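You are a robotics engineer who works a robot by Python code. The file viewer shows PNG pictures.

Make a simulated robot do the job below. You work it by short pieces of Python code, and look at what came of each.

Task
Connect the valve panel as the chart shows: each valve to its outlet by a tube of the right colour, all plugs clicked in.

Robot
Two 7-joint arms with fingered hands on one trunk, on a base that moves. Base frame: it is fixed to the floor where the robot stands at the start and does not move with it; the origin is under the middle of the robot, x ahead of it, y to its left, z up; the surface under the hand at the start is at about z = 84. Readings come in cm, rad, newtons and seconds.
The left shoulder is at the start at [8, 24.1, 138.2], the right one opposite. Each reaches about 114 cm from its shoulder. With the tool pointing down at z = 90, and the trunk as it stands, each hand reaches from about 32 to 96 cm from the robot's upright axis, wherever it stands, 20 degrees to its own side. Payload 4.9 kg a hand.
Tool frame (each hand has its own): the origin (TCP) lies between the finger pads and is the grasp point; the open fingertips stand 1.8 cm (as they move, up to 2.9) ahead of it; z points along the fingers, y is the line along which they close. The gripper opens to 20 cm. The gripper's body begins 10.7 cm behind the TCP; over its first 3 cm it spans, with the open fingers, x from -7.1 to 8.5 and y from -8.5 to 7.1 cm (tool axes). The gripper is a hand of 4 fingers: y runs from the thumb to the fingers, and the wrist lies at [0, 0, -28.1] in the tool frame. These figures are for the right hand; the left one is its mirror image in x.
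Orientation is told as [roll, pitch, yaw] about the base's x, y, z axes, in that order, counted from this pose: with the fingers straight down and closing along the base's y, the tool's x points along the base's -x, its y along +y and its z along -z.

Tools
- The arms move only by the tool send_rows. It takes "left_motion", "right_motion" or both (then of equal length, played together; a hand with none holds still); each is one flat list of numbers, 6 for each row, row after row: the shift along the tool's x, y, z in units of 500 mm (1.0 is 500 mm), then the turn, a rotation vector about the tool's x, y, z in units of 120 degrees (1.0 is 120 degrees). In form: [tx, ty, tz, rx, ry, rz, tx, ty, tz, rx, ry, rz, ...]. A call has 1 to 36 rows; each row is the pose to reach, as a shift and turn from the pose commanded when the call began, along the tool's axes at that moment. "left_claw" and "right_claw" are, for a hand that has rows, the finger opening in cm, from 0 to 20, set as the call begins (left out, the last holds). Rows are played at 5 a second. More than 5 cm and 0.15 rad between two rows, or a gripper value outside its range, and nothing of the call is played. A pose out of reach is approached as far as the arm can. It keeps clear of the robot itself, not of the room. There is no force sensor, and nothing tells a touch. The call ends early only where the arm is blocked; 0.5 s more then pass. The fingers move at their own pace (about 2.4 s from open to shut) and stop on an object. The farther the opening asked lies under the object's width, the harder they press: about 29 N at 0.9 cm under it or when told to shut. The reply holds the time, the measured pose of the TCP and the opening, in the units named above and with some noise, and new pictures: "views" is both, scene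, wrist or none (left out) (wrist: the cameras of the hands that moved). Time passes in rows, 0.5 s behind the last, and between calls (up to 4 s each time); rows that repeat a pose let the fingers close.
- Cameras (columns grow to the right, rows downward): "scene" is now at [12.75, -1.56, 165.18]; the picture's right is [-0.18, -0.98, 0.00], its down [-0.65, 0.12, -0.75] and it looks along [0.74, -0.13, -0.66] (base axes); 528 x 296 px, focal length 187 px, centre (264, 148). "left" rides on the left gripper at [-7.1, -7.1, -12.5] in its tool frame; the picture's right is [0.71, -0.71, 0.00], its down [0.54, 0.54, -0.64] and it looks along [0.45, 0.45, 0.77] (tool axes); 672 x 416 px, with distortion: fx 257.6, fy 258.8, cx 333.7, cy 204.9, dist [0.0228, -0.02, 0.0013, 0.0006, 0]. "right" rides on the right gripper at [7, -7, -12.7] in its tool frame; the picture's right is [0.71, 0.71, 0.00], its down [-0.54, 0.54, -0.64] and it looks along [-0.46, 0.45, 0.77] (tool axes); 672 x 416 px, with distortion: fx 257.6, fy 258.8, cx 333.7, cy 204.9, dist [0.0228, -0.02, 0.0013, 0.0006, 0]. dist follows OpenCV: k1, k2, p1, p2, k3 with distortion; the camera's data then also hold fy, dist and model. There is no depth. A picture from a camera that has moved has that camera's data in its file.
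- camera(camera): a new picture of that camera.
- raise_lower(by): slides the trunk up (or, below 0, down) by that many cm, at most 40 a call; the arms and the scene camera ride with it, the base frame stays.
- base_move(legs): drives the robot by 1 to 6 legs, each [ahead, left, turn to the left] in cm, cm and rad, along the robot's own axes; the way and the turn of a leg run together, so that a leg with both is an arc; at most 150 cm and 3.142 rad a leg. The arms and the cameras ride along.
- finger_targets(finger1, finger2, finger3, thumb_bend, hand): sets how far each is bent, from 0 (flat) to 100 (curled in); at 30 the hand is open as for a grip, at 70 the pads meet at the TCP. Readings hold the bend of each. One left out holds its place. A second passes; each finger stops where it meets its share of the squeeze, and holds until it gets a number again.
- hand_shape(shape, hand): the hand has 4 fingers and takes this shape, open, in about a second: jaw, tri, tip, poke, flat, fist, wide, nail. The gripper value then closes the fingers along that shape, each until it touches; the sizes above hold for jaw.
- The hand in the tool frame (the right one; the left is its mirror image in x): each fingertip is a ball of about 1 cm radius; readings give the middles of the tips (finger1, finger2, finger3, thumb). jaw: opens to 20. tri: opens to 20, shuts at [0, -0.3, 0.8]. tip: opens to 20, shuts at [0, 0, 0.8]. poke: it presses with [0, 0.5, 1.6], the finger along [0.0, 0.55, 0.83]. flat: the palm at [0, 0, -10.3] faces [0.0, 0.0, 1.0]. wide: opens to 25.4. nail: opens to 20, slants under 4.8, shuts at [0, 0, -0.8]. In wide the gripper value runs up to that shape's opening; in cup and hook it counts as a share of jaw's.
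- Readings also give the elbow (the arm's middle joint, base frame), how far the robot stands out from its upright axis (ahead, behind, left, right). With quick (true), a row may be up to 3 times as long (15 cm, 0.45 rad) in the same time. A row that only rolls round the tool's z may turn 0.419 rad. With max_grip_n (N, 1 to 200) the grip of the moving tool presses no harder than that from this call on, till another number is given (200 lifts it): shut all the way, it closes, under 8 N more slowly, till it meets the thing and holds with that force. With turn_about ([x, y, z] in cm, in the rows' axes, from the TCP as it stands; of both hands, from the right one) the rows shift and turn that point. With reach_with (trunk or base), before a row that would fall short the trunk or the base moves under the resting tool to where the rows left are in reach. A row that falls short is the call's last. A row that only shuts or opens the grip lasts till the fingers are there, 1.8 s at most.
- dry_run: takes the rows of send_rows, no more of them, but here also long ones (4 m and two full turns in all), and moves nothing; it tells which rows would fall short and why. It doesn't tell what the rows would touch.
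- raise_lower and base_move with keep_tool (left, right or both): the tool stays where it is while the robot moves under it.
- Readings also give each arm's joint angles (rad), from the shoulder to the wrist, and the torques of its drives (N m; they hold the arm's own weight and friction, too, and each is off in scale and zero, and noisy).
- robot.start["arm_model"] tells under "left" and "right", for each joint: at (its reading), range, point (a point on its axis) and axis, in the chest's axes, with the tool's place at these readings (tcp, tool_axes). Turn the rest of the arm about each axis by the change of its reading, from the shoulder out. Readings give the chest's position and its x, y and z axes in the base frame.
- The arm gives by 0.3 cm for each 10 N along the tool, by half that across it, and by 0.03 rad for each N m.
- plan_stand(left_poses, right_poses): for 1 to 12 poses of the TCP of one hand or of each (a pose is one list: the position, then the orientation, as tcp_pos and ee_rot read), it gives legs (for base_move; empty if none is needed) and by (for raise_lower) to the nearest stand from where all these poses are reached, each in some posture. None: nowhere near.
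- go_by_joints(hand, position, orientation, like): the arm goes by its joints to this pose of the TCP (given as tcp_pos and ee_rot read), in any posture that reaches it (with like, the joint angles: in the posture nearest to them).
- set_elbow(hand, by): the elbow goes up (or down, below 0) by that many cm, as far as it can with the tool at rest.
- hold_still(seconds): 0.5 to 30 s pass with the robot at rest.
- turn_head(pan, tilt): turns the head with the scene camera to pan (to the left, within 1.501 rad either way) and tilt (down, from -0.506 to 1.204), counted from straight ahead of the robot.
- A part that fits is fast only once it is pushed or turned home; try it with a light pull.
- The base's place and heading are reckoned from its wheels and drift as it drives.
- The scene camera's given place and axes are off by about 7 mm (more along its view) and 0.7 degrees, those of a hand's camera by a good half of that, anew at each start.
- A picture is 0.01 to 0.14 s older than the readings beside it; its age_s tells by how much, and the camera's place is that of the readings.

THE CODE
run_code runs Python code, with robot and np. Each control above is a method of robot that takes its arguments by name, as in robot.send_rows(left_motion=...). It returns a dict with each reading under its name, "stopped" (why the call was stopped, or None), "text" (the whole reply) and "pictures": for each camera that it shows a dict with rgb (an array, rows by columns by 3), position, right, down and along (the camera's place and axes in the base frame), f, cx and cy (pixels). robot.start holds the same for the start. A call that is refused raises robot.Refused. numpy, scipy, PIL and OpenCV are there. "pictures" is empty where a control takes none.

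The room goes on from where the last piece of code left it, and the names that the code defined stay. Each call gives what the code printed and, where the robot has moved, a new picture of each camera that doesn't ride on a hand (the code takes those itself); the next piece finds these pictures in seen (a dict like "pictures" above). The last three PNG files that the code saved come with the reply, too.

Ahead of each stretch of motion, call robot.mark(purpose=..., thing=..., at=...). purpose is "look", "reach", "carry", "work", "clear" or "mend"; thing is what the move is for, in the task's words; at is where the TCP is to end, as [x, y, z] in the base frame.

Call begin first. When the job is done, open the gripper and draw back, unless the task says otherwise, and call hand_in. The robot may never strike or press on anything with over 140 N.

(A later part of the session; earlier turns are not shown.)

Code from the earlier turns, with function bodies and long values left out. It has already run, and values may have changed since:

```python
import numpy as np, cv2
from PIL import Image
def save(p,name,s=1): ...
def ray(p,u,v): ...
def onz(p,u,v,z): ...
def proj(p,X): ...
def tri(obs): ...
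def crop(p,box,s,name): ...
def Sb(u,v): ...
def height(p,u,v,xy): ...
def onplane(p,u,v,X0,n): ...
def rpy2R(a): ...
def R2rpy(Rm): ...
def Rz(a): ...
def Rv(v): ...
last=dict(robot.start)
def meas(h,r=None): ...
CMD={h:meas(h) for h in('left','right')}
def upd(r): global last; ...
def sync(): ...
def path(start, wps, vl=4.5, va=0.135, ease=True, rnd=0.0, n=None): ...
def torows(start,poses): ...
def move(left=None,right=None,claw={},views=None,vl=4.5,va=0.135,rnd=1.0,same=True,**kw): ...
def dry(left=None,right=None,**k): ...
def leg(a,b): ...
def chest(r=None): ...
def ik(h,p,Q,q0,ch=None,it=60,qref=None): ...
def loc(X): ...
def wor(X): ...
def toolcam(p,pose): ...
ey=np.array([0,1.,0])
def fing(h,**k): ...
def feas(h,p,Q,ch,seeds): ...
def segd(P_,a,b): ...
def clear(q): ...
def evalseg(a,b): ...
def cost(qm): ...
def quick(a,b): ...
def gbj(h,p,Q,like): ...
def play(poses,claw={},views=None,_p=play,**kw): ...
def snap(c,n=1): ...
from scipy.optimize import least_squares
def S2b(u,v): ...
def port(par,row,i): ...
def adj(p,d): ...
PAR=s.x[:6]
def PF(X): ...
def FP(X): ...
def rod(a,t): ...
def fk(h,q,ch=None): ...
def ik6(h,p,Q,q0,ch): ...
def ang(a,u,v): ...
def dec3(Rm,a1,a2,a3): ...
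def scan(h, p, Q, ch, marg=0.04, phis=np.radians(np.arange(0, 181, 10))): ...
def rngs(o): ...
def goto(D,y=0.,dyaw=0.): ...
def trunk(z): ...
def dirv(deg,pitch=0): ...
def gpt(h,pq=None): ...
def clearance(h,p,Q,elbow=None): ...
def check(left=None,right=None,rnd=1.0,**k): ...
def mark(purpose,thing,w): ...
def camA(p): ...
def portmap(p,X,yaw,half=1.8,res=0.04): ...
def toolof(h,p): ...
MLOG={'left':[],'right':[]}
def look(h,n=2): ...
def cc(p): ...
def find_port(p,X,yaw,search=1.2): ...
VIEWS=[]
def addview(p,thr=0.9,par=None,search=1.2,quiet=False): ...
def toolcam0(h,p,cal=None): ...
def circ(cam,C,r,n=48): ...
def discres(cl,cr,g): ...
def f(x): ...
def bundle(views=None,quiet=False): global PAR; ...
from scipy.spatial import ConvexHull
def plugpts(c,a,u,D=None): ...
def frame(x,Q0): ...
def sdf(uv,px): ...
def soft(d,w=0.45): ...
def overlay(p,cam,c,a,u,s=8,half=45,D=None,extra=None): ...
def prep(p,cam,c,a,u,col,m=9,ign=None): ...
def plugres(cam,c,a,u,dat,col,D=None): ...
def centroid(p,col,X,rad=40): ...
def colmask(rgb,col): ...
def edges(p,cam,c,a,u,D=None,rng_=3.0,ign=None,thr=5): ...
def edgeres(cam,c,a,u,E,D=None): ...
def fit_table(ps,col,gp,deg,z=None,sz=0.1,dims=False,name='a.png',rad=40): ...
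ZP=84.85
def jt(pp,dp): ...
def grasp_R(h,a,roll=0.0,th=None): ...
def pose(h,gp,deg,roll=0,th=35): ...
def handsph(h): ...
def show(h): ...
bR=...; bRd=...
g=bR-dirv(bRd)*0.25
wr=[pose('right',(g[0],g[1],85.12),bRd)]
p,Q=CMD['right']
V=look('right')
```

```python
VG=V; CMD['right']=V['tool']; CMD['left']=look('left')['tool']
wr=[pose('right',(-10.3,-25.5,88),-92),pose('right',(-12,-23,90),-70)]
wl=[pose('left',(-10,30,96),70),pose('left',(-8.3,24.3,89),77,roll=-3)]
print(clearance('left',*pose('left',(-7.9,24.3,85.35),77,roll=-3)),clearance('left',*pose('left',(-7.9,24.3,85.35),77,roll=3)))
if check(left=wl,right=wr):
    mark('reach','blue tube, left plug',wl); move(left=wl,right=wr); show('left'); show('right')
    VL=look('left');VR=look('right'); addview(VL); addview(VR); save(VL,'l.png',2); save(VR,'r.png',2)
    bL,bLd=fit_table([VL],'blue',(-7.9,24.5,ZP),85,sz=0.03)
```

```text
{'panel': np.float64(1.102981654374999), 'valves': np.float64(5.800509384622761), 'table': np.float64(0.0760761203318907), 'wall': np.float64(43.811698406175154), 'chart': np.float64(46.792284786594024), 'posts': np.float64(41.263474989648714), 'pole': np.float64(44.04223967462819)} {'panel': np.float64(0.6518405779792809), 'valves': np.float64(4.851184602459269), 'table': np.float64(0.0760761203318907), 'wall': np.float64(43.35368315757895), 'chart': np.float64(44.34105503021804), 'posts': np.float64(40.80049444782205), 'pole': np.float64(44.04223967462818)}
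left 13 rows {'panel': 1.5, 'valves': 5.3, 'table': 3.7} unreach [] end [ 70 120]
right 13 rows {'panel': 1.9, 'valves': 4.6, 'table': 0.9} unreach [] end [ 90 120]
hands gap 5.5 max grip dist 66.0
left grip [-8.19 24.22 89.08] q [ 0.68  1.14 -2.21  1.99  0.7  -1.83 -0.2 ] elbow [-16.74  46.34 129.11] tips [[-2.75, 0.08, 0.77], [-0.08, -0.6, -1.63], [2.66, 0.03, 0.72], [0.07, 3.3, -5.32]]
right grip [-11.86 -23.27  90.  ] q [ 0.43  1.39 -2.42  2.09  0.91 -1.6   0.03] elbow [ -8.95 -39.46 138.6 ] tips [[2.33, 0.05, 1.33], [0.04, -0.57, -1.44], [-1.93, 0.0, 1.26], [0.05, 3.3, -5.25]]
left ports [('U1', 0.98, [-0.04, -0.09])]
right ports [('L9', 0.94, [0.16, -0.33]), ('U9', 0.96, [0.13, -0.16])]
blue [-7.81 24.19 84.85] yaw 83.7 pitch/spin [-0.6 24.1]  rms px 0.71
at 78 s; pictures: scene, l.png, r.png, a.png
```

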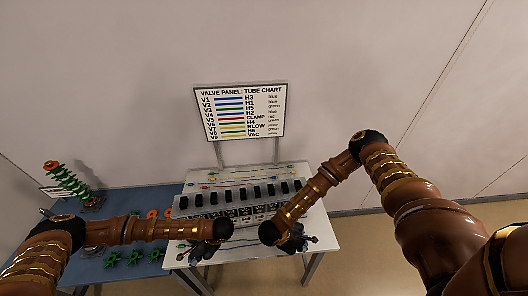

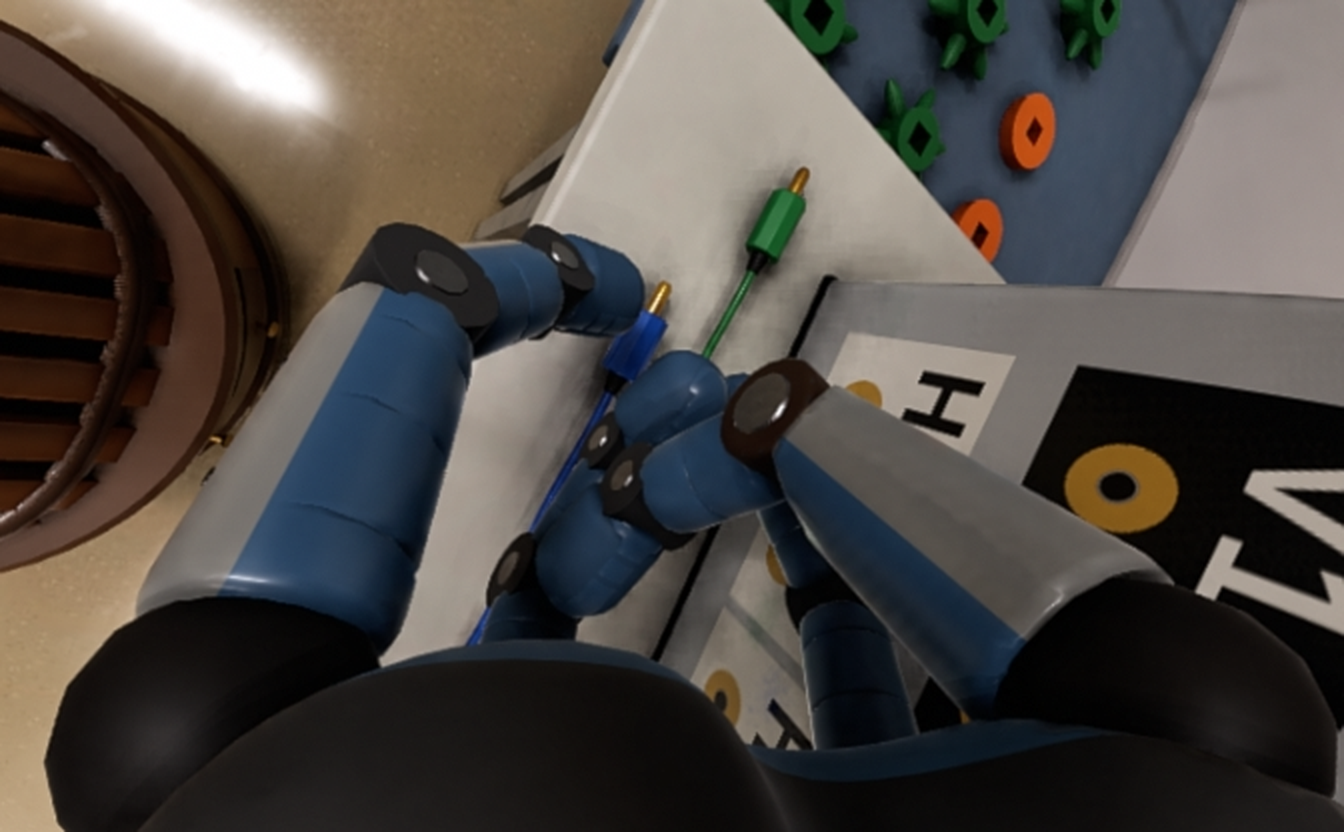

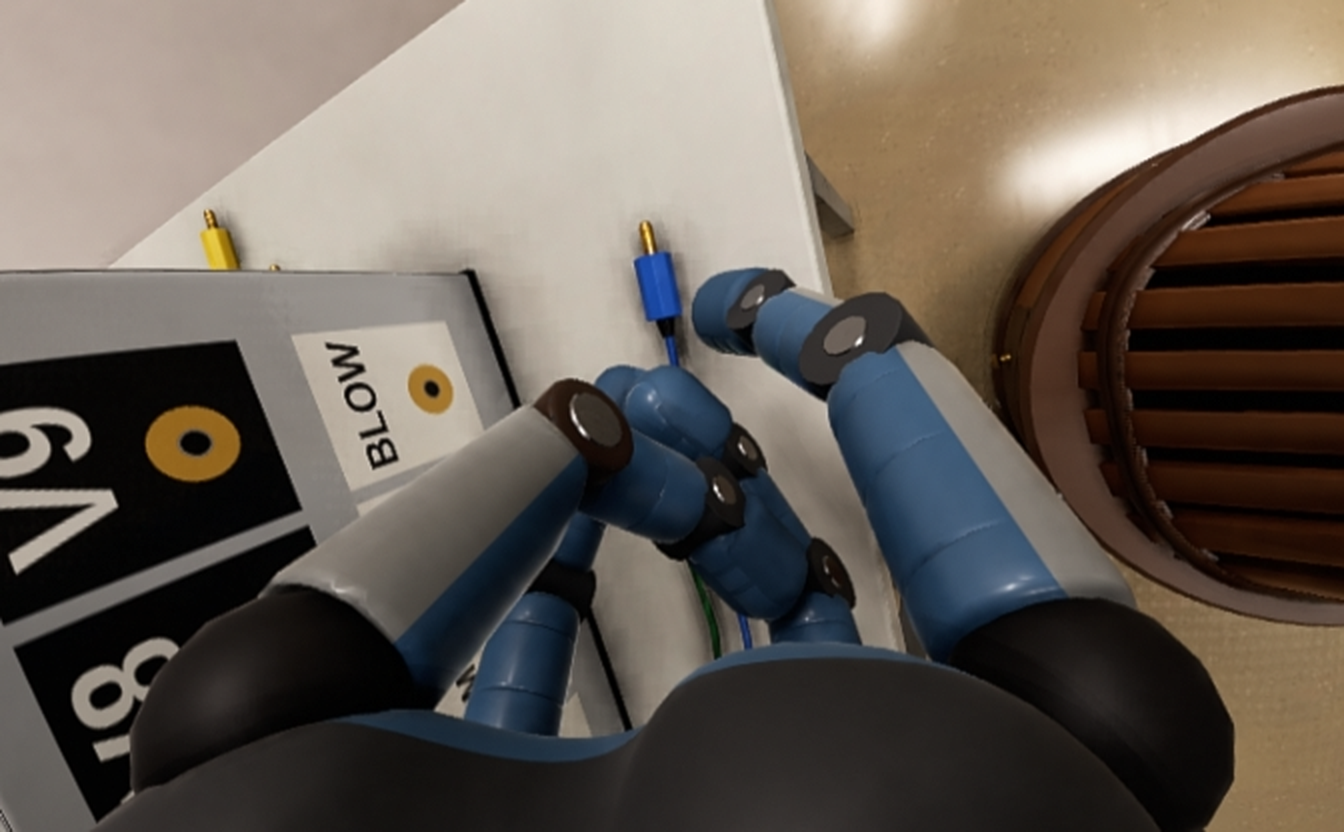

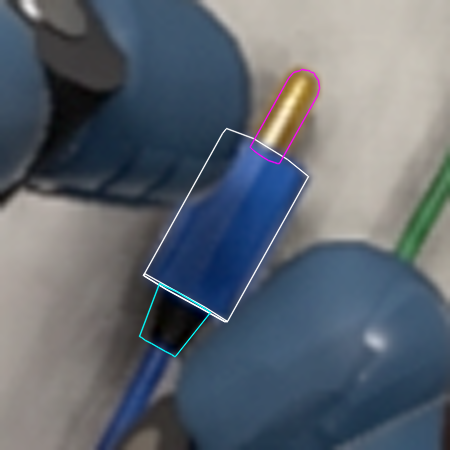

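```python
robot.mark(purpose="mend",thing="finger shape for the plug grip",at=[float(x) for x in meas('right')[0]])
cam=toolcam0('right',VR)
for nme,pp,dp in [('63',(893,300),(778,278)),('now',(843,335),(752,298))]:
    print(nme,onplane(cam,pp[0]/2,pp[1]/2,-1.05*ey,ey),onplane(cam,dp[0]/2,dp[1]/2,-1.0*ey,ey))
fing('right',finger1=67,finger3=67); V=look('right'); crop(V,(270,110,480,230),5,'a.png')
```

```text
63 [ 6.5  -1.05 -4.62] [ 4.7  -1.   -1.08]
now [ 5.48 -1.05 -4.61] [ 3.9  -1.   -1.01]
right [67.0, 81.0, 67.0, 100.0] [[1.7, 0.05, 0.79], [0.04, -0.57, -1.44], [-1.71, -0.02, 0.79], [0.05, 3.3, -5.25]] 5.63
at 79 s; pictures: scene, a.png
```

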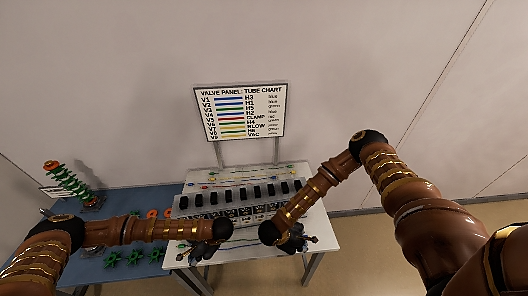

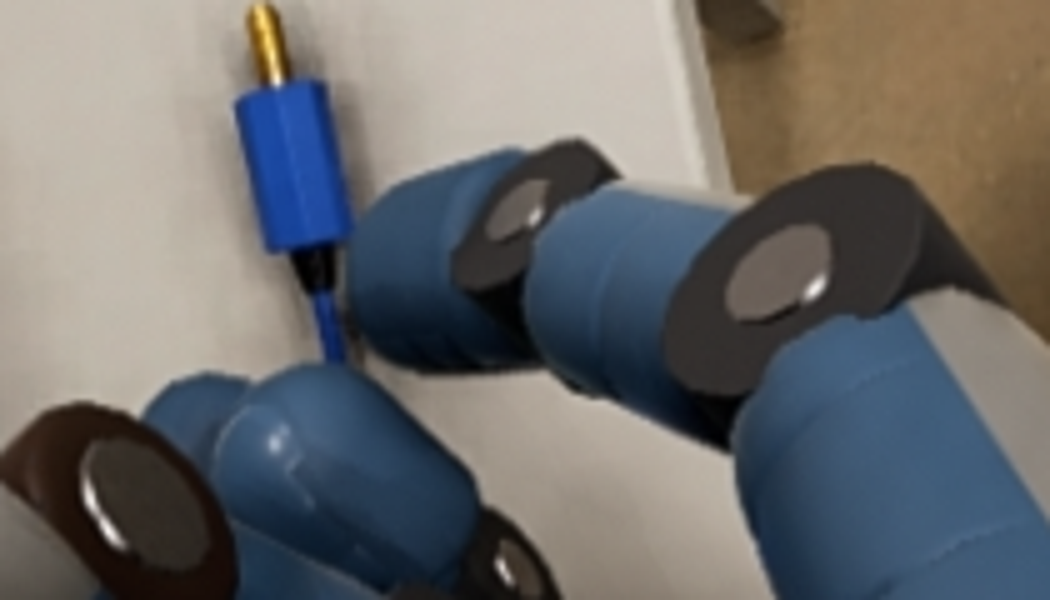

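```python
def fingermask(p,rad=1.32):
    h=p['h']; cam=toolcam0(h,p); T=p['tips']; sx=1 if h=='right' else -1
    segs=[(T[0],T[0]+[sx*1.8,0,-1.8],rad),(T[1],np.array([0,1.9,-1.8]),rad),(np.array([0,1.9,-1.8]),np.array([0,5.4,-4.5]),1.2),(np.array([0,-3.2,-5.]),np.array([0,-5.8,-11.5]),1.5),(np.array([0,-3.2,-5.]),np.array([0,0.7,-4.]),1.4),
          (T[0]+[sx*1.8,0,-1.8],np.array([sx*6.3,0,-4.6]),1.2),(np.array([sx*6.3,0,-4.6]),np.array([sx*5.8,0,-10.]),1.3)]
    polys=[proj(cam,np.vstack([circ(cam,a,r,20),circ(cam,b,r,20)])) for a,b,r in segs]
    m=np.zeros((416,672),np.uint8)
    for z in polys: cv2.fillConvexPoly(m,np.round(z[ConvexHull(z).vertices]-.5).astype(np.int32),1)
    return lambda px:m[np.clip(px[:,1].astype(int),0,415),np.clip(px[:,0].astype(int),0,671)]>0
def fit_table(ps,col,gp,deg,z=None,sz=0.03,name='a.png',rad=40,use_c=True,sspin=0.05):
    z=ZP if z is None else z; cams=[cc(p) for p in ps]; igs=[fingermask(p) for p in ps]
    c=onz(cams[-1],*centroid(ps[-1],col,FP(gp),rad),z) if use_c else FP(gp); Q0=Rz(PAR[2]); x=np.r_[c,np.radians(deg),0,0]; xs=[.1,.1,.1,.05,.05,.1]
    pr=lambda x:[(x[2]-z)/sz,x[4]/0.01,x[5]/sspin]
    for m in(12,7):
        dats=[prep(p,cam,x[:3],*frame(x,Q0),col,m=m,ign=ig) for p,cam,ig in zip(ps,cams,igs)]
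        x=least_squares(lambda x:np.concatenate([plugres(cam,x[:3],*frame(x,Q0),d,col) for cam,d in zip(cams,dats)]+[pr(x)]),x,x_scale=xs,max_nfev=20).x
    for rg in(2.5,1.75):
        Es=[edges(p,cam,x[:3],*frame(x,Q0),None,rg,ign=ig) for p,cam,ig in zip(ps,cams,igs)]
        s=least_squares(lambda x:np.concatenate([edgeres(cam,x[:3],*frame(x,Q0),E)/0.7 for cam,E in zip(cams,Es)]+[pr(x)]),x,x_scale=xs,loss='soft_l1',max_nfev=25); x=s.x
    ims=[overlay(p,cam,x[:3],*frame(x,Q0),s=5) for p,cam in zip(ps,cams)]
    if name: Image.fromarray(np.hstack(ims)).save(name)
    print(col,PF(x[:3]),'yaw',round(np.degrees(x[3]),1),'pitch/spin',np.degrees(x[4:6]).round(1),'rms px',round(0.7*float(np.sqrt(np.mean(s.fun**2))),2),'n',len(s.fun)); return PF(x[:3]),np.degrees(x[3])
bundle()
bR,bRd=fit_table([VR],'blue',(-9.9,-26.4,ZP),-95,name=None)
bL,bLd=fit_table([VL],'blue',(-7.9,24.5,ZP),85,name=None)
g=bL-dirv(bLd)*0.25; wl=[pose('left',(g[0],g[1],85.35),79,roll=-2)]
CMD['left']=VL['tool']
if check(left=wl):
    mark('reach','blue tube, left plug',wl); move(left=wl,vl=2); V=look('left'); print(gpt('left',V['tool']),g); show('left')
    crop(V,(250,110,400,230),6,'a.png')
    fing('left',finger1=69,finger3=69); V=look('left'); print(gpt('left',V['tool'])); crop(V,(250,110,400,230),6,'b.png')
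```

```text
PAR [78.804, 20.684, -0.825, 6.377, 89.038, 97.468] sd [0.01 0.08 0.08] [0.058, 0.073, 0.002] rms 0.44 max 1.2
left [-0.07  0.75  0.65] [ 1.  -7.7  0.3] sd [0.05 0.07 0.07] [2.3 2.7 1.6]
right [-0.11  0.2  -0.14] [-1.8  2.2  3.9] sd [0.06 0.07 0.07] [2.5 3.1 2. ]
blue [ -9.94 -26.59  84.85] yaw -95.7 pitch/spin [-0.1 -0.5] rms px 0.19 n 96
blue [-7.68 24.15 84.85] yaw 85.6 pitch/spin [-0.1  0.3] rms px 0.23 n 61
left 1 rows {'panel': 0.7, 'valves': 5.1, 'table': 0.1} unreach [] end [ 70 120]
hands gap 6.0 max grip dist 46.5
[-7.67 23.76 85.54] [-7.69 23.9  84.85]
left grip [-7.78 23.91 85.6 ] q [ 0.65  1.1  -2.22  1.89  0.7  -1.78 -0.2 ] elbow [-16.9   44.94 127.43] tips [[-2.75, 0.08, 0.77], [-0.08, -0.6, -1.63], [2.66, 0.03, 0.72], [0.07, 3.3, -5.32]]
left [68.0, 81.0, 68.0, 100.0] [[-1.39, -0.11, 0.96], [-0.08, -0.6, -1.63], [1.26, -0.07, 0.84], [0.07, 3.3, -5.32]] 5.74
[-7.64 23.81 85.52]
at 81 s; pictures: scene, a.png, b.png
```

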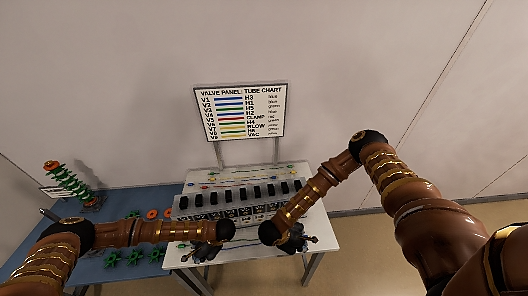

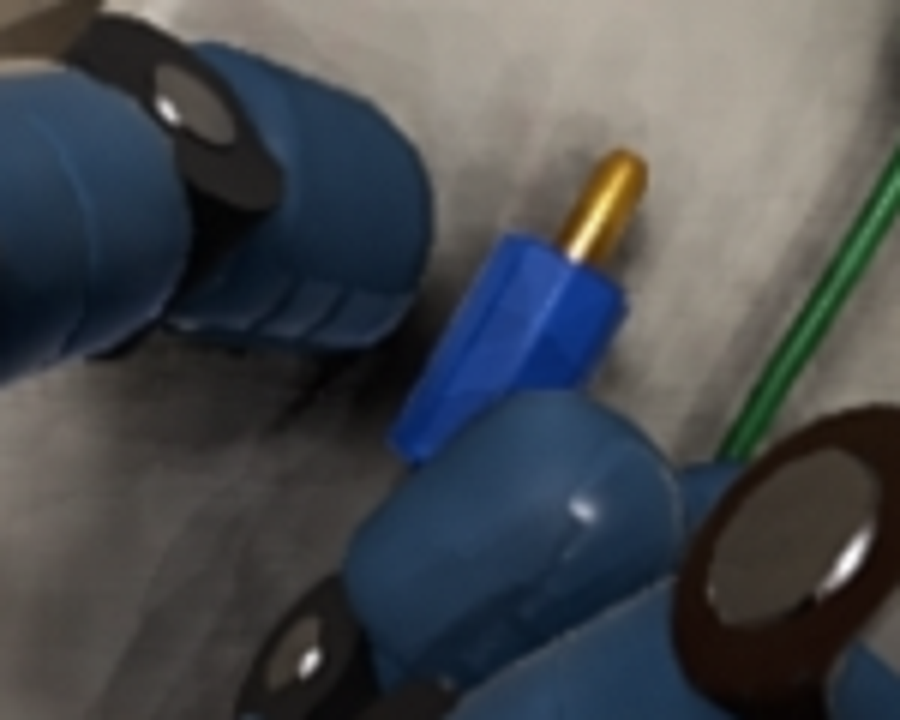

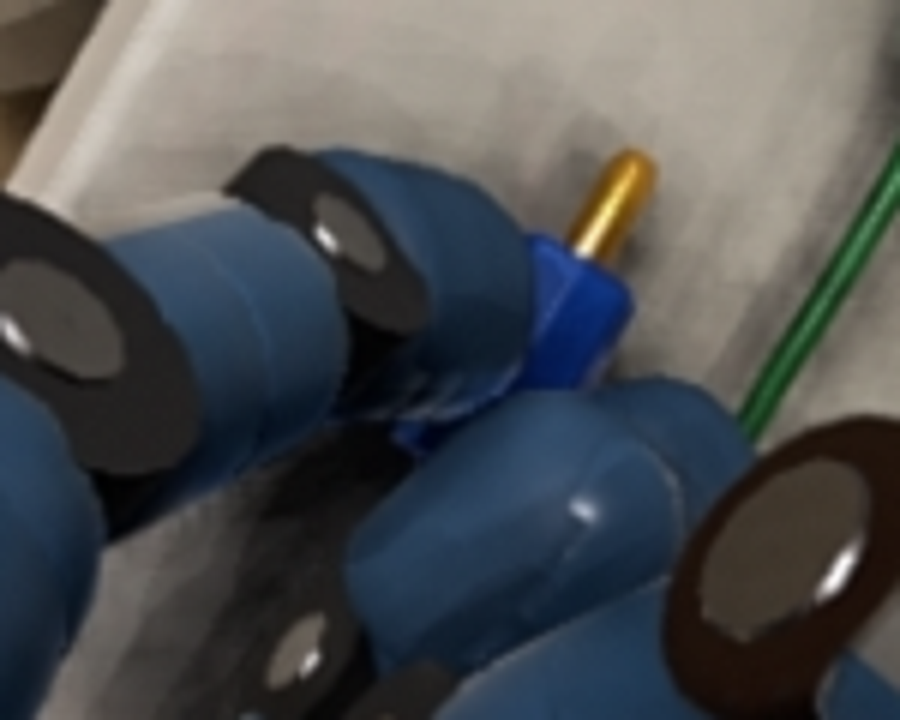

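```python
VLg=V; VLold=[v for v in VIEWS if v['h']=='left' and v['stand']==1][0]; VLold['tips']=np.array([[2.47,0.05,-5.71],[-0.06,2.95,0.74],[-1.38,0.05,-1.8],[-0.02,-2.58,0.42]])
fit_table([VLold,VL,VLg],'green',(-4,31,ZP),85,sz=2,name='a.png')
VRold=[v for v in VIEWS if v['h']=='right' and v['stand']==1][0]
def tipz(h,p): t,Q=p['tool']; return PF(t+p['tips']@Q.T)
print(tipz('left',VLg)[[0,2]]); print('right at 2nd close',tipz('right',VG)[[0,2]])
fit_table([VLg],'blue',bL,bLd,sz=2,name='b.png',use_c=False)
fit_table([VG],'blue',bR,bRd,sz=2,name='c.png',use_c=False)
```

```text
green [-3.92 31.08 84.68] yaw 85.5 pitch/spin [-0.1 -2.6] rms px 0.4 n 294
[[-8.97 24.25 85.4 ]
 [-6.39 23.65 85.58]]
right at 2nd close [[-11.64 -26.39  85.23]
 [ -8.32 -26.55  85.14]]
blue [-7.37 24.32 84.4 ] yaw 83.6 pitch/spin [0. 0.] rms px 0.21 n 62
blue [-10.   -26.56  84.94] yaw -95.3 pitch/spin [-0.1 -0.1] rms px 0.15 n 64
at 81 s; pictures: a.png, b.png, c.png
```

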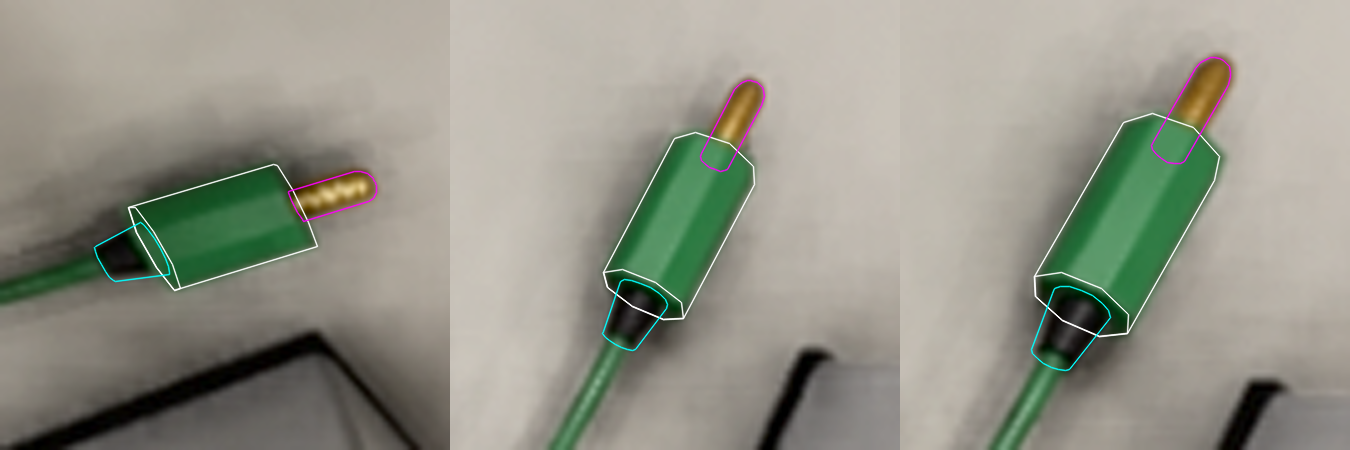

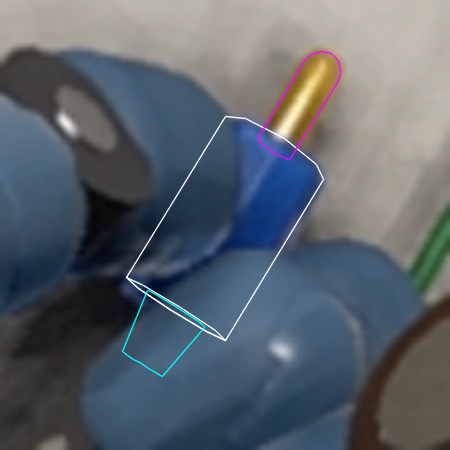

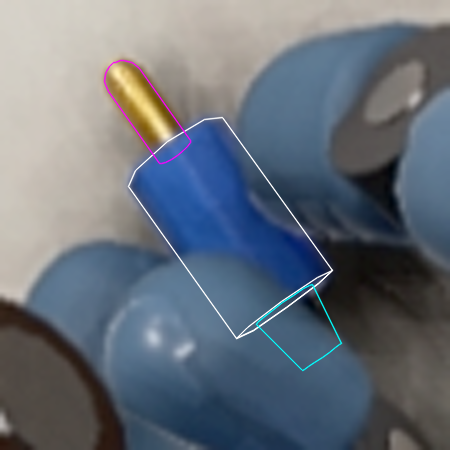

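```python
robot.mark(purpose="mend",thing="blue tube, left plug (grip lower)",at=[float(x) for x in meas('left')[0]-[0,0,.4]])
fing('left',finger1=64,finger3=64)
p,Q=CMD['left']; move(left=[(p+[0,0,-0.38],Q)]); V=look('left'); print(gpt('left',V['tool']),last['left_fingertips'])
fing('left',finger1=68.3,finger3=68.3); V=look('left'); print(gpt('left',V['tool'])); crop(V,(250,110,400,230),6,'a.png')
```

```text
left [64.0, 81.0, 64.0, 100.0] [[-2.44, -0.05, 0.86], [-0.08, -0.6, -1.63], [2.48, -0.1, 0.76], [0.07, 3.3, -5.32]] 5.92
[-7.72 23.88 85.21] [[-2.45, -0.09, 0.83], [-0.08, -0.6, -1.63], [2.43, 0.01, 0.78], [0.07, 3.3, -5.32]]
left [68.0, 81.0, 67.0, 100.0] [[-1.32, -0.07, 0.91], [-0.08, -0.6, -1.63], [1.61, 0.0, 0.88], [0.07, 3.3, -5.32]] 5.7
[-7.87 23.61 85.35]
at 84 s; pictures: scene, a.png
```

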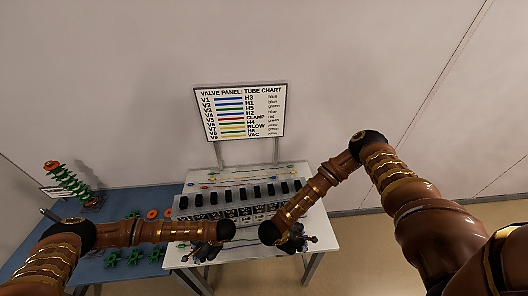

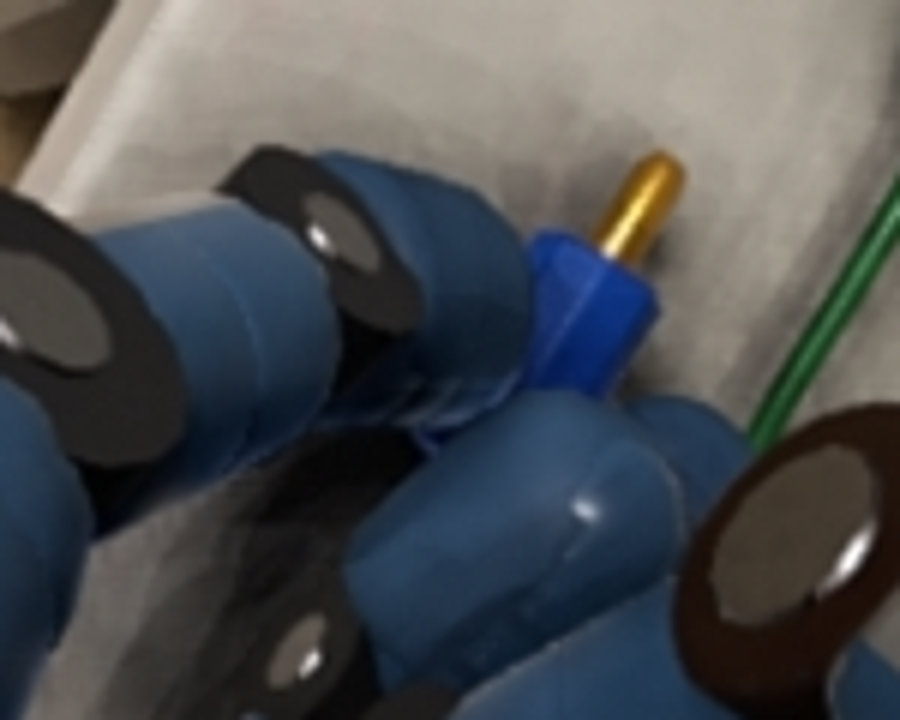

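```python
fing('left',finger1=70,finger3=70); V=look('left'); print(gpt('left',V['tool']),gpt('left')); crop(V,(250,110,400,230),6,'a.png')
p,Q=CMD['left']; wl=[(p+[0,0,1.5],Q)]; mark('carry','blue tube, left plug',wl); move(left=wl,vl=0.8); V=look('left'); print(gpt('left',V['tool']),last['left_bend'],last['left_fingertips']); crop(V,(250,110,400,230),6,'b.png')
```

```text
left [67.0, 81.0, 66.0, 100.0] [[-1.33, 0.0, 1.12], [-0.02, -0.53, -1.56], [1.39, -0.02, 1.08], [0.07, 3.3, -5.32]] 5.75
[-7.7  23.74 85.59] [-7.63 23.68 85.56]
[-7.64 23.94 86.6 ] [70.0, 81.0, 72.0, 100.0] [[-0.97, -0.74, 0.83], [0.0, -0.59, -1.63], [0.38, 0.17, 0.63], [0.07, 3.3, -5.32]]
at 87 s; pictures: scene, a.png, b.png
```

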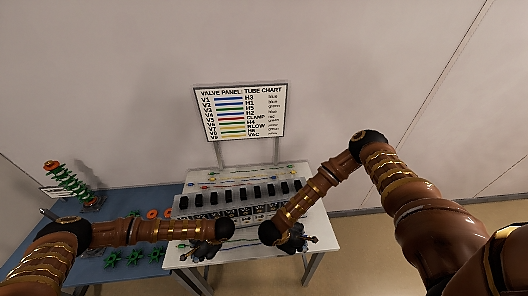

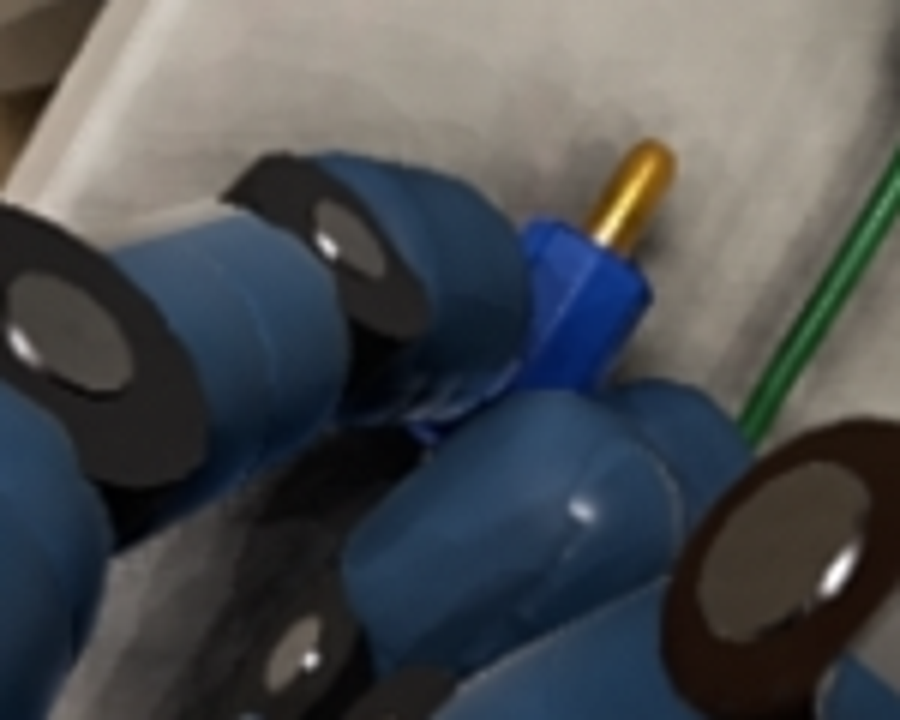

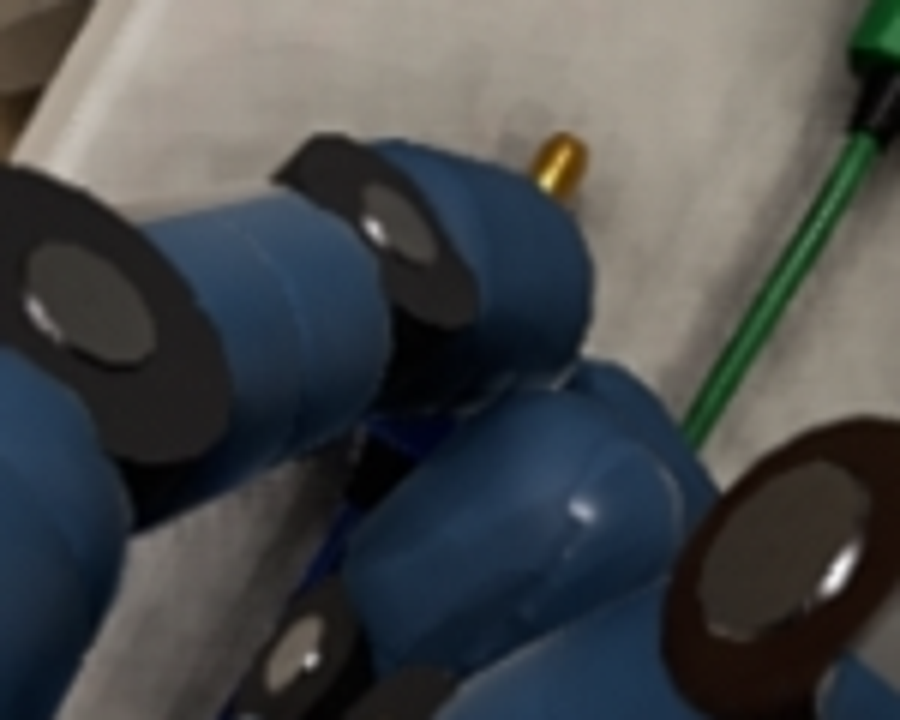

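```python
robot.mark(purpose="mend",thing="blue tube, both plugs (grip anew)",at=[float(x) for x in meas('left')[0]])
fing('left',finger1=63.5,finger3=63.5); fing('right',finger1=63.5,finger3=63.5)
VL=look('left',3);VR=look('right',3)
bL,bLd=fit_table([VL],'blue',(-7.5,24.3,84.5),84,z=84.5,sz=2,name='a.png')
bR,bRd=fit_table([VR],'blue',(-9.9,-26.5,ZP),-95,sz=2,name='b.png')
print(gpt('left',VL['tool']),gpt('right',VR['tool']))
fit_table([VL],'green',(-4,31,84.5),85,z=84.5,sz=2,name='c.png')
```

```text
left [63.0, 81.0, 63.0, 100.0] [[-2.79, -0.02, 0.96], [0.0, -0.59, -1.63], [2.75, 0.04, 0.76], [0.07, 3.3, -5.32]] 6.02
right [63.0, 81.0, 63.0, 100.0] [[2.74, -0.03, 0.82], [0.02, -0.65, -1.63], [-2.67, -0.02, 0.82], [0.05, 3.3, -5.25]] 5.89
blue [-7.92 24.35 84.94] yaw 83.8 pitch/spin [-0.3  0.2] rms px 0.36 n 79
blue [ -9.89 -26.46  84.79] yaw -94.3 pitch/spin [-0.1 -0.4] rms px 0.13 n 95
[-7.61 23.93 86.57] [-11.68 -23.27  89.81]
green [-3.75 31.22 84.62] yaw 85.4 pitch/spin [-0.   0.9] rms px 0.17 n 105
at 89 s; pictures: scene, a.png, b.png, c.png
```

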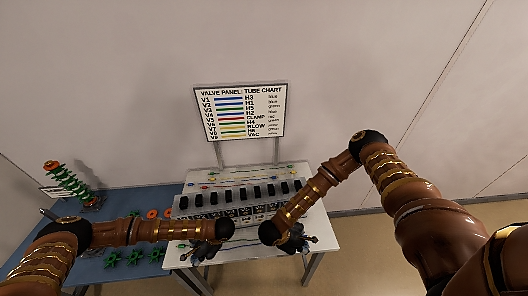

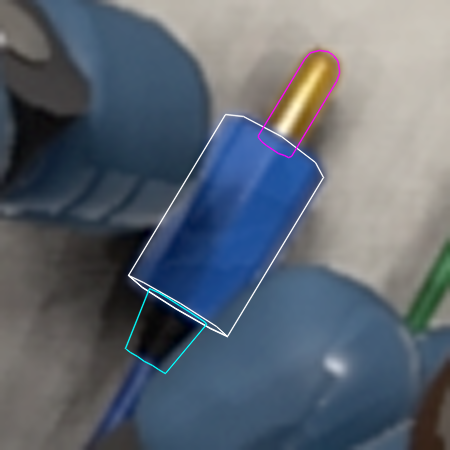

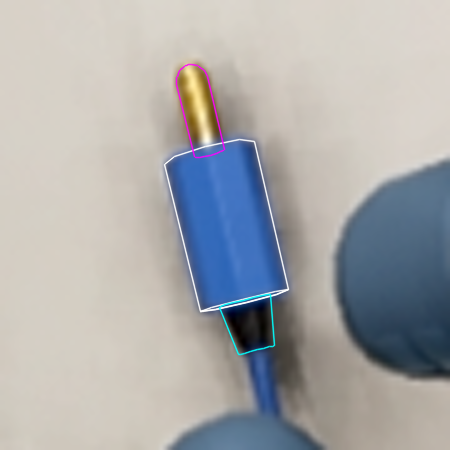

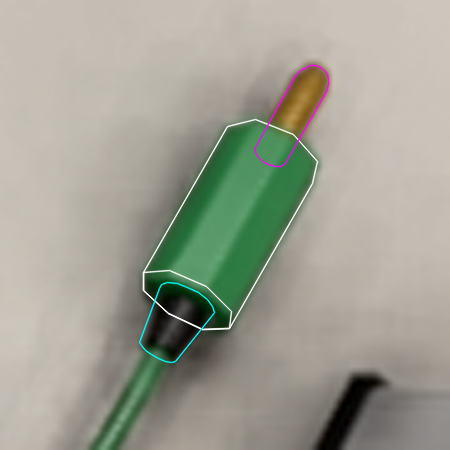

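```python
bL,bLd=fit_table([VL],'blue',(-7.8,24.3,84.6),84,z=84.6,name=None)
CMD['left']=VL['tool'];CMD['right']=VR['tool']
g=bL-dirv(bLd)*0.25; wl=[pose('left',(g[0],g[1],84.85),81,roll=0)]
g=bR-dirv(bRd)*0.25; wr=[pose('right',(g[0],g[1],87.5),bRd),pose('right',(g[0],g[1],85.33),bRd)]
if check(left=wl,right=wr):
    mark('mend','blue tube, both plugs (grip anew)',wr); move(left=wl,right=wr,vl=2.5)
    for h in CMD:
        V=look(h); print(h,gpt(h,V['tool']),gpt(h),gpt(h,CMD[h]),last[h+'_fingertips'],last[h+'_joint torques']); crop(V,(260,110,410,230),6,h+'.png')
```

```text
blue [-7.77 24.42 84.6 ] yaw 83.8 pitch/spin [-0.1 -0.2] rms px 0.33 n 74
left 5 rows {'panel': 0.5, 'valves': 4.7, 'table': -0.3} unreach [] end [ 70 120]
right 5 rows {'panel': 1.8, 'valves': 4.5, 'table': 0.2} unreach [] end [ 70 120]
hands gap 5.5 max grip dist 49.5
left off by [-0.19 -0.04  0.4 ] [-0.    0.    0.01]
left [-7.79 24.02 85.2 ] [-7.9  24.01 85.25] [-7.79 24.17 84.85] [[-2.51, -0.09, 0.78], [-0.03, -0.46, -1.52], [2.81, -0.14, 0.81], [0.07, 3.3, -5.32]] [-0.77, 21.86, 4.14, 5.32, 0.36, -0.58, -0.07]
right [ -9.89 -26.22  85.33] [ -9.7  -26.21  85.34] [ -9.87 -26.21  85.33] [[2.74, -0.03, 0.82], [0.01, -0.51, -1.67], [-2.67, -0.02, 0.82], [0.05, 3.3, -5.25]] [0.12, 24.15, 10.72, 4.69, 0.36, -0.72, -0.02]
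at 91 s; pictures: scene, left.png, right.png
```

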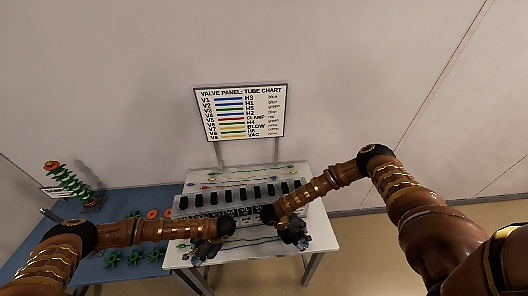

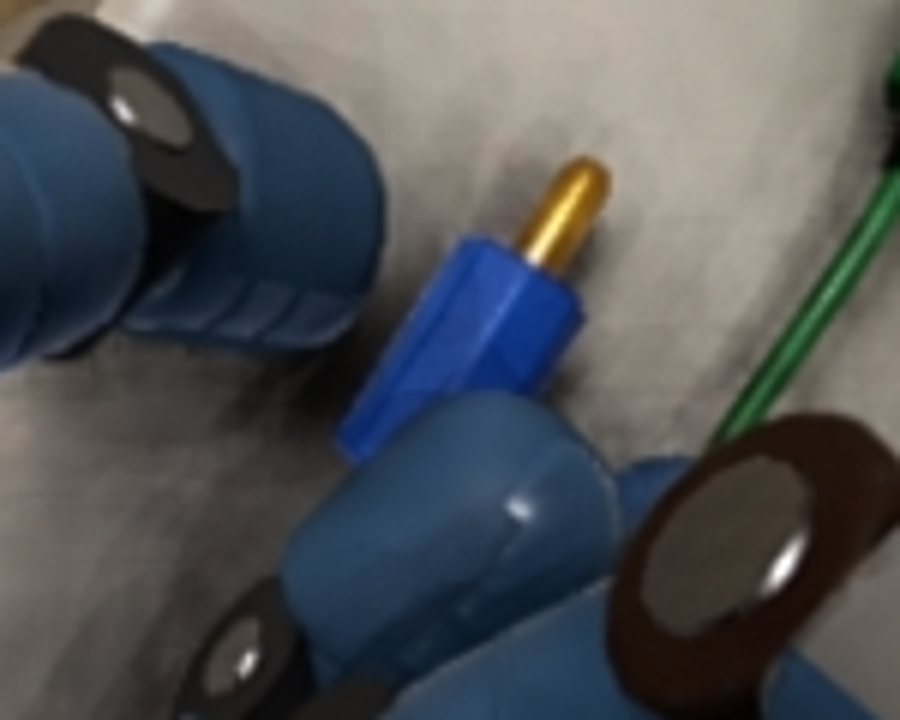

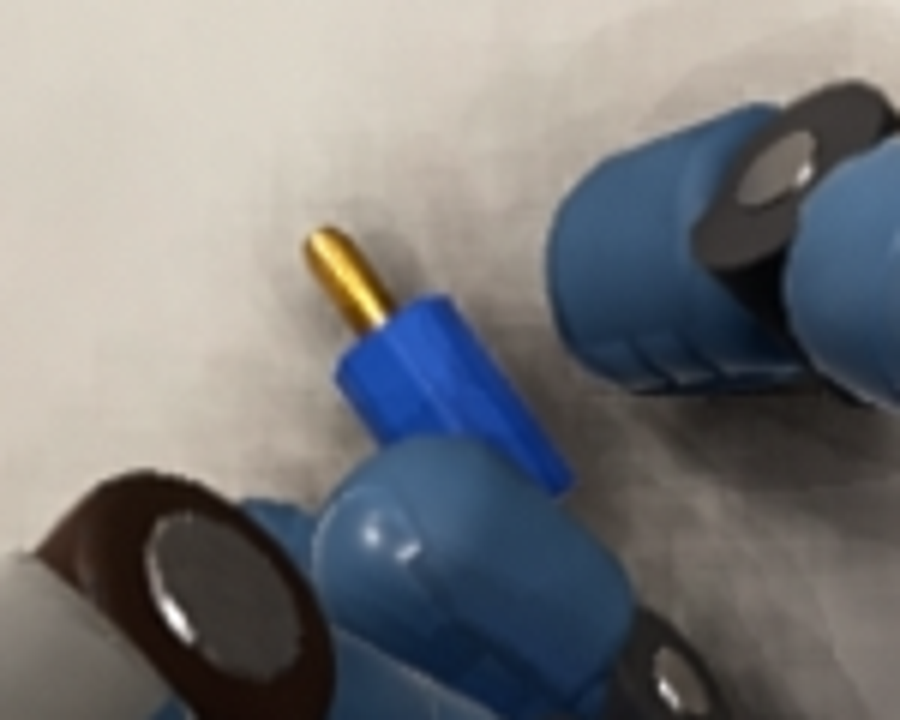

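```python
robot.mark(purpose="mend",thing="blue tube, right plug (grip anew)",at=[float(x) for x in meas('right')[0]])
fing('right',finger1=82,finger3=82); V=look('right'); print(gpt('right',V['tool']),gpt('right')); crop(V,(260,110,410,230),6,'a.png')
p,Q=CMD['left']; move(left=[(p+[0,0,0.45],Q)]); V=look('right'); print(last['right_bend'],last['right_fingertips'],gpt('right',V['tool'])); crop(V,(260,110,410,230),6,'b.png'); print(gpt('left'))
```

```text
right [72.0, 81.0, 72.0, 100.0] [[1.14, -0.02, 0.07], [0.01, -0.55, -1.6], [-1.1, 0.01, 0.07], [0.05, 3.3, -5.25]] 4.93
[ -9.87 -26.19  85.36] [ -9.71 -26.2   85.37]
[72.0, 81.0, 72.0, 100.0] [[0.99, 0.1, 0.01], [0.01, -0.55, -1.6], [-0.92, -0.05, 0.08], [0.0, 3.2, -5.25]] [ -9.87 -26.2   85.36]
[-7.99 24.18 85.45]
at 95 s; pictures: scene, a.png, b.png
```

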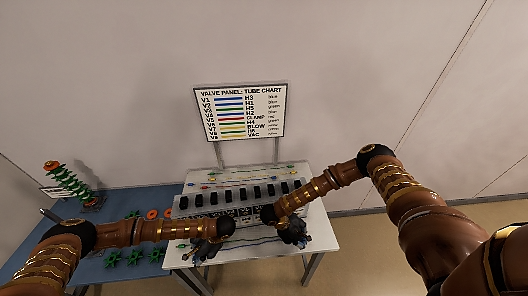

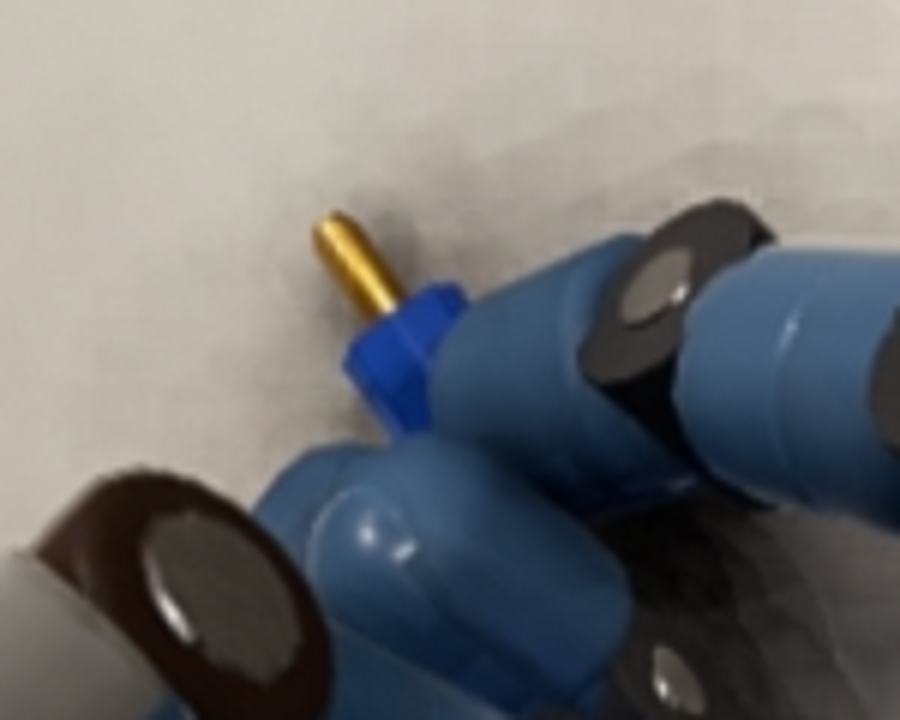

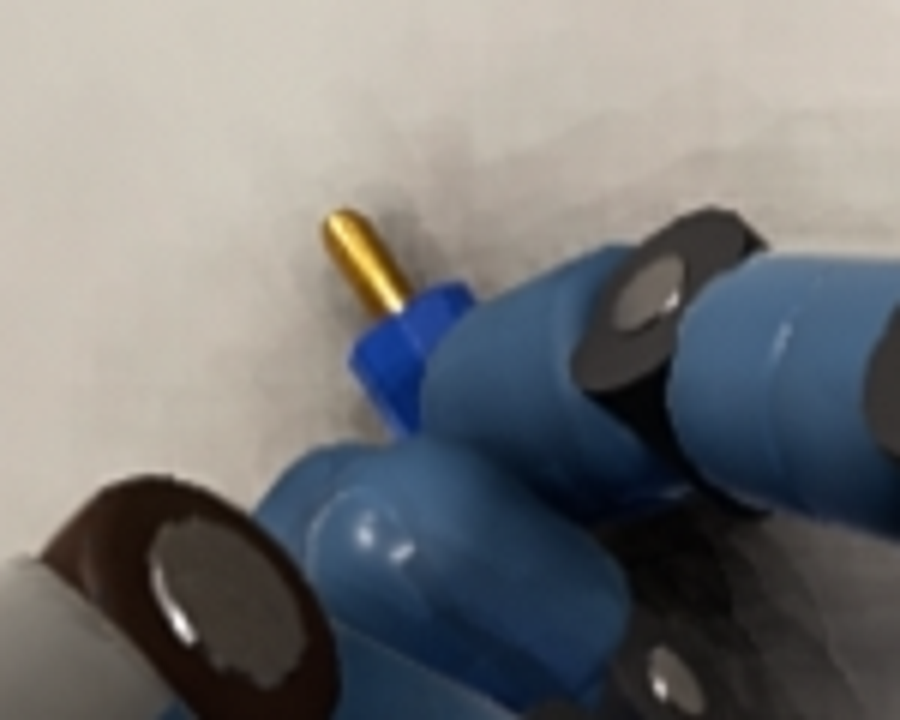

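```python
robot.mark(purpose="mend",thing="grip on the lying plug (feel the table)",at=[float(x) for x in meas('left')[0]])
fing('right',finger1=63.5,finger3=63.5)
def tiph(h):
    V=look(h,1); T=np.array(last[h+'_fingertips'])[[0,2]]; a=PF(V['tool'][0]+T@V['tool'][1].T); p,Q=meas(h); b=PF(p+T@Q.T)
    print('tips z',a[:,2],b[:,2],'tips',T.tolist(),'f2',last[h+'_fingertips'][1]); return V
gq=gpt('left',CMD['left'])
for th in (12,42):
    w1=pose('left',(gq[0]-0.1,gq[1],85.6),80,th=th); w2=pose('left',(gq[0]-0.1,gq[1],84.7),80,th=th)
    if check(left=[w1,w2]):
        move(left=[w1]); move(left=[w2],vl=0.5); print(th,'cmd',gpt('left',CMD['left'])); tiph('left')
move(left=[pose('left',(gq[0]-0.1,gq[1],85.7),80,th=42)]); tiph('left')
```

```text
right [63.0, 81.0, 63.0, 100.0] [[2.82, -0.03, 0.77], [0.01, -0.55, -1.6], [-2.81, 0.01, 0.88], [0.01, 3.27, -5.38]] 6.0
left 5 rows {'panel': 0.3, 'valves': 3.5, 'table': -0.4} unreach [] end [ 30 120]
hands gap 7.9 max grip dist 49.8
left off by [-0.02  0.13  0.44] [-0.01 -0.01  0.01]
12 cmd [-7.89 24.17 84.7 ]
tips z [85.15 85.24] [85.2 85.3] tips [[-2.23, 0.44, 0.62], [2.55, -0.03, 0.66]] f2 [0.03, -0.54, -1.6]
left 6 rows {'panel': 0.3, 'valves': 3.7, 'table': -0.4} unreach [] end [ 90 120]
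hands gap 4.3 max grip dist 49.8
left off by [-0.13  0.03  0.42] [ 0.   -0.    0.01]
42 cmd [-7.89 24.17 84.7 ]
tips z [85.05 85.05] [85.24 85.23] tips [[-2.19, 0.08, 0.57], [2.66, -0.18, 0.8]] f2 [0.03, -0.54, -1.6]
tips z [85.71 85.87] [85.68 85.84] tips [[-2.15, 0.38, 0.58], [2.78, -0.05, 0.76]] f2 [0.03, -0.54, -1.6]
at 101 s; pictures: scene
```

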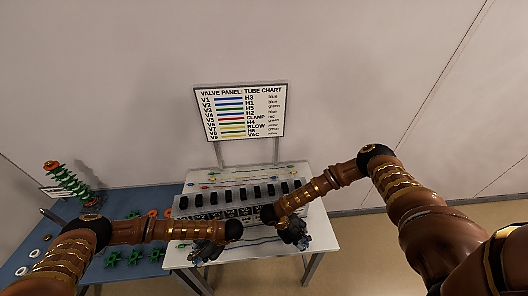

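```python
fing('left',finger1=63.3,finger3=63.3)
V=look('left',3); bL,bLd=fit_table([V],'blue',(-7.8,24.3,84.6),84,z=84.6,name='c.png'); print(gpt('left',V['tool']),gpt('left',CMD['left']))
gc=gpt('left',CMD['left']); g=bL-dirv(bLd)*0.1-gpt('left',V['tool'])+gc
wl=[pose('left',(g[0],g[1],85.17),82,th=42)]
if check(left=wl):
    mark('mend','blue tube, left plug (light grip)',wl); move(left=wl); tiph('left')
    fing('left',finger1=68.3,finger3=68.3); V=tiph('left'); crop(V,(250,110,400,230),6,'a.png')
    p,Q=CMD['left']; move(left=[(p+[0,0,1.6],Q)],vl=0.8); V=tiph('left'); crop(V,(250,110,400,230),6,'b.png')
```

```text
left [63.0, 81.0, 63.0, 100.0] [[-2.66, -0.04, 0.76], [0.03, -0.54, -1.6], [2.64, 0.07, 0.78], [0.07, 3.3, -5.32]] 5.93
blue [-7.84 24.46 84.61] yaw 84.9 pitch/spin [ 0.  -0.5] rms px 0.24 n 88
[-7.98 24.15 85.8 ] [-7.89 24.17 85.7 ]
left 1 rows {'panel': 0.4, 'valves': 5.2, 'table': 0.0} unreach [] end [ 90 120]
hands gap 4.2 max grip dist 49.6
tips z [85.24 85.16] [85.21 85.12] tips [[-2.66, -0.04, 0.76], [2.64, 0.07, 0.78]] f2 [0.03, -0.54, -1.6]
left [67.0, 81.0, 67.0, 100.0] [[-1.51, -0.07, 1.0], [0.03, -0.54, -1.6], [1.47, -0.05, 0.9], [0.07, 3.3, -5.32]] 5.78
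tips z [85.22 85.28] [85.17 85.23] tips [[-1.51, -0.07, 1.0], [1.47, -0.05, 0.9]] f2 [0.03, -0.54, -1.6]
tips z [87.11 86.94] [87.22 87.05] tips [[-1.27, -0.63, 0.8], [1.75, -0.55, 0.95]] f2 [0.03, -0.54, -1.6]
at 107 s; pictures: scene, c.png, a.png, b.png
```

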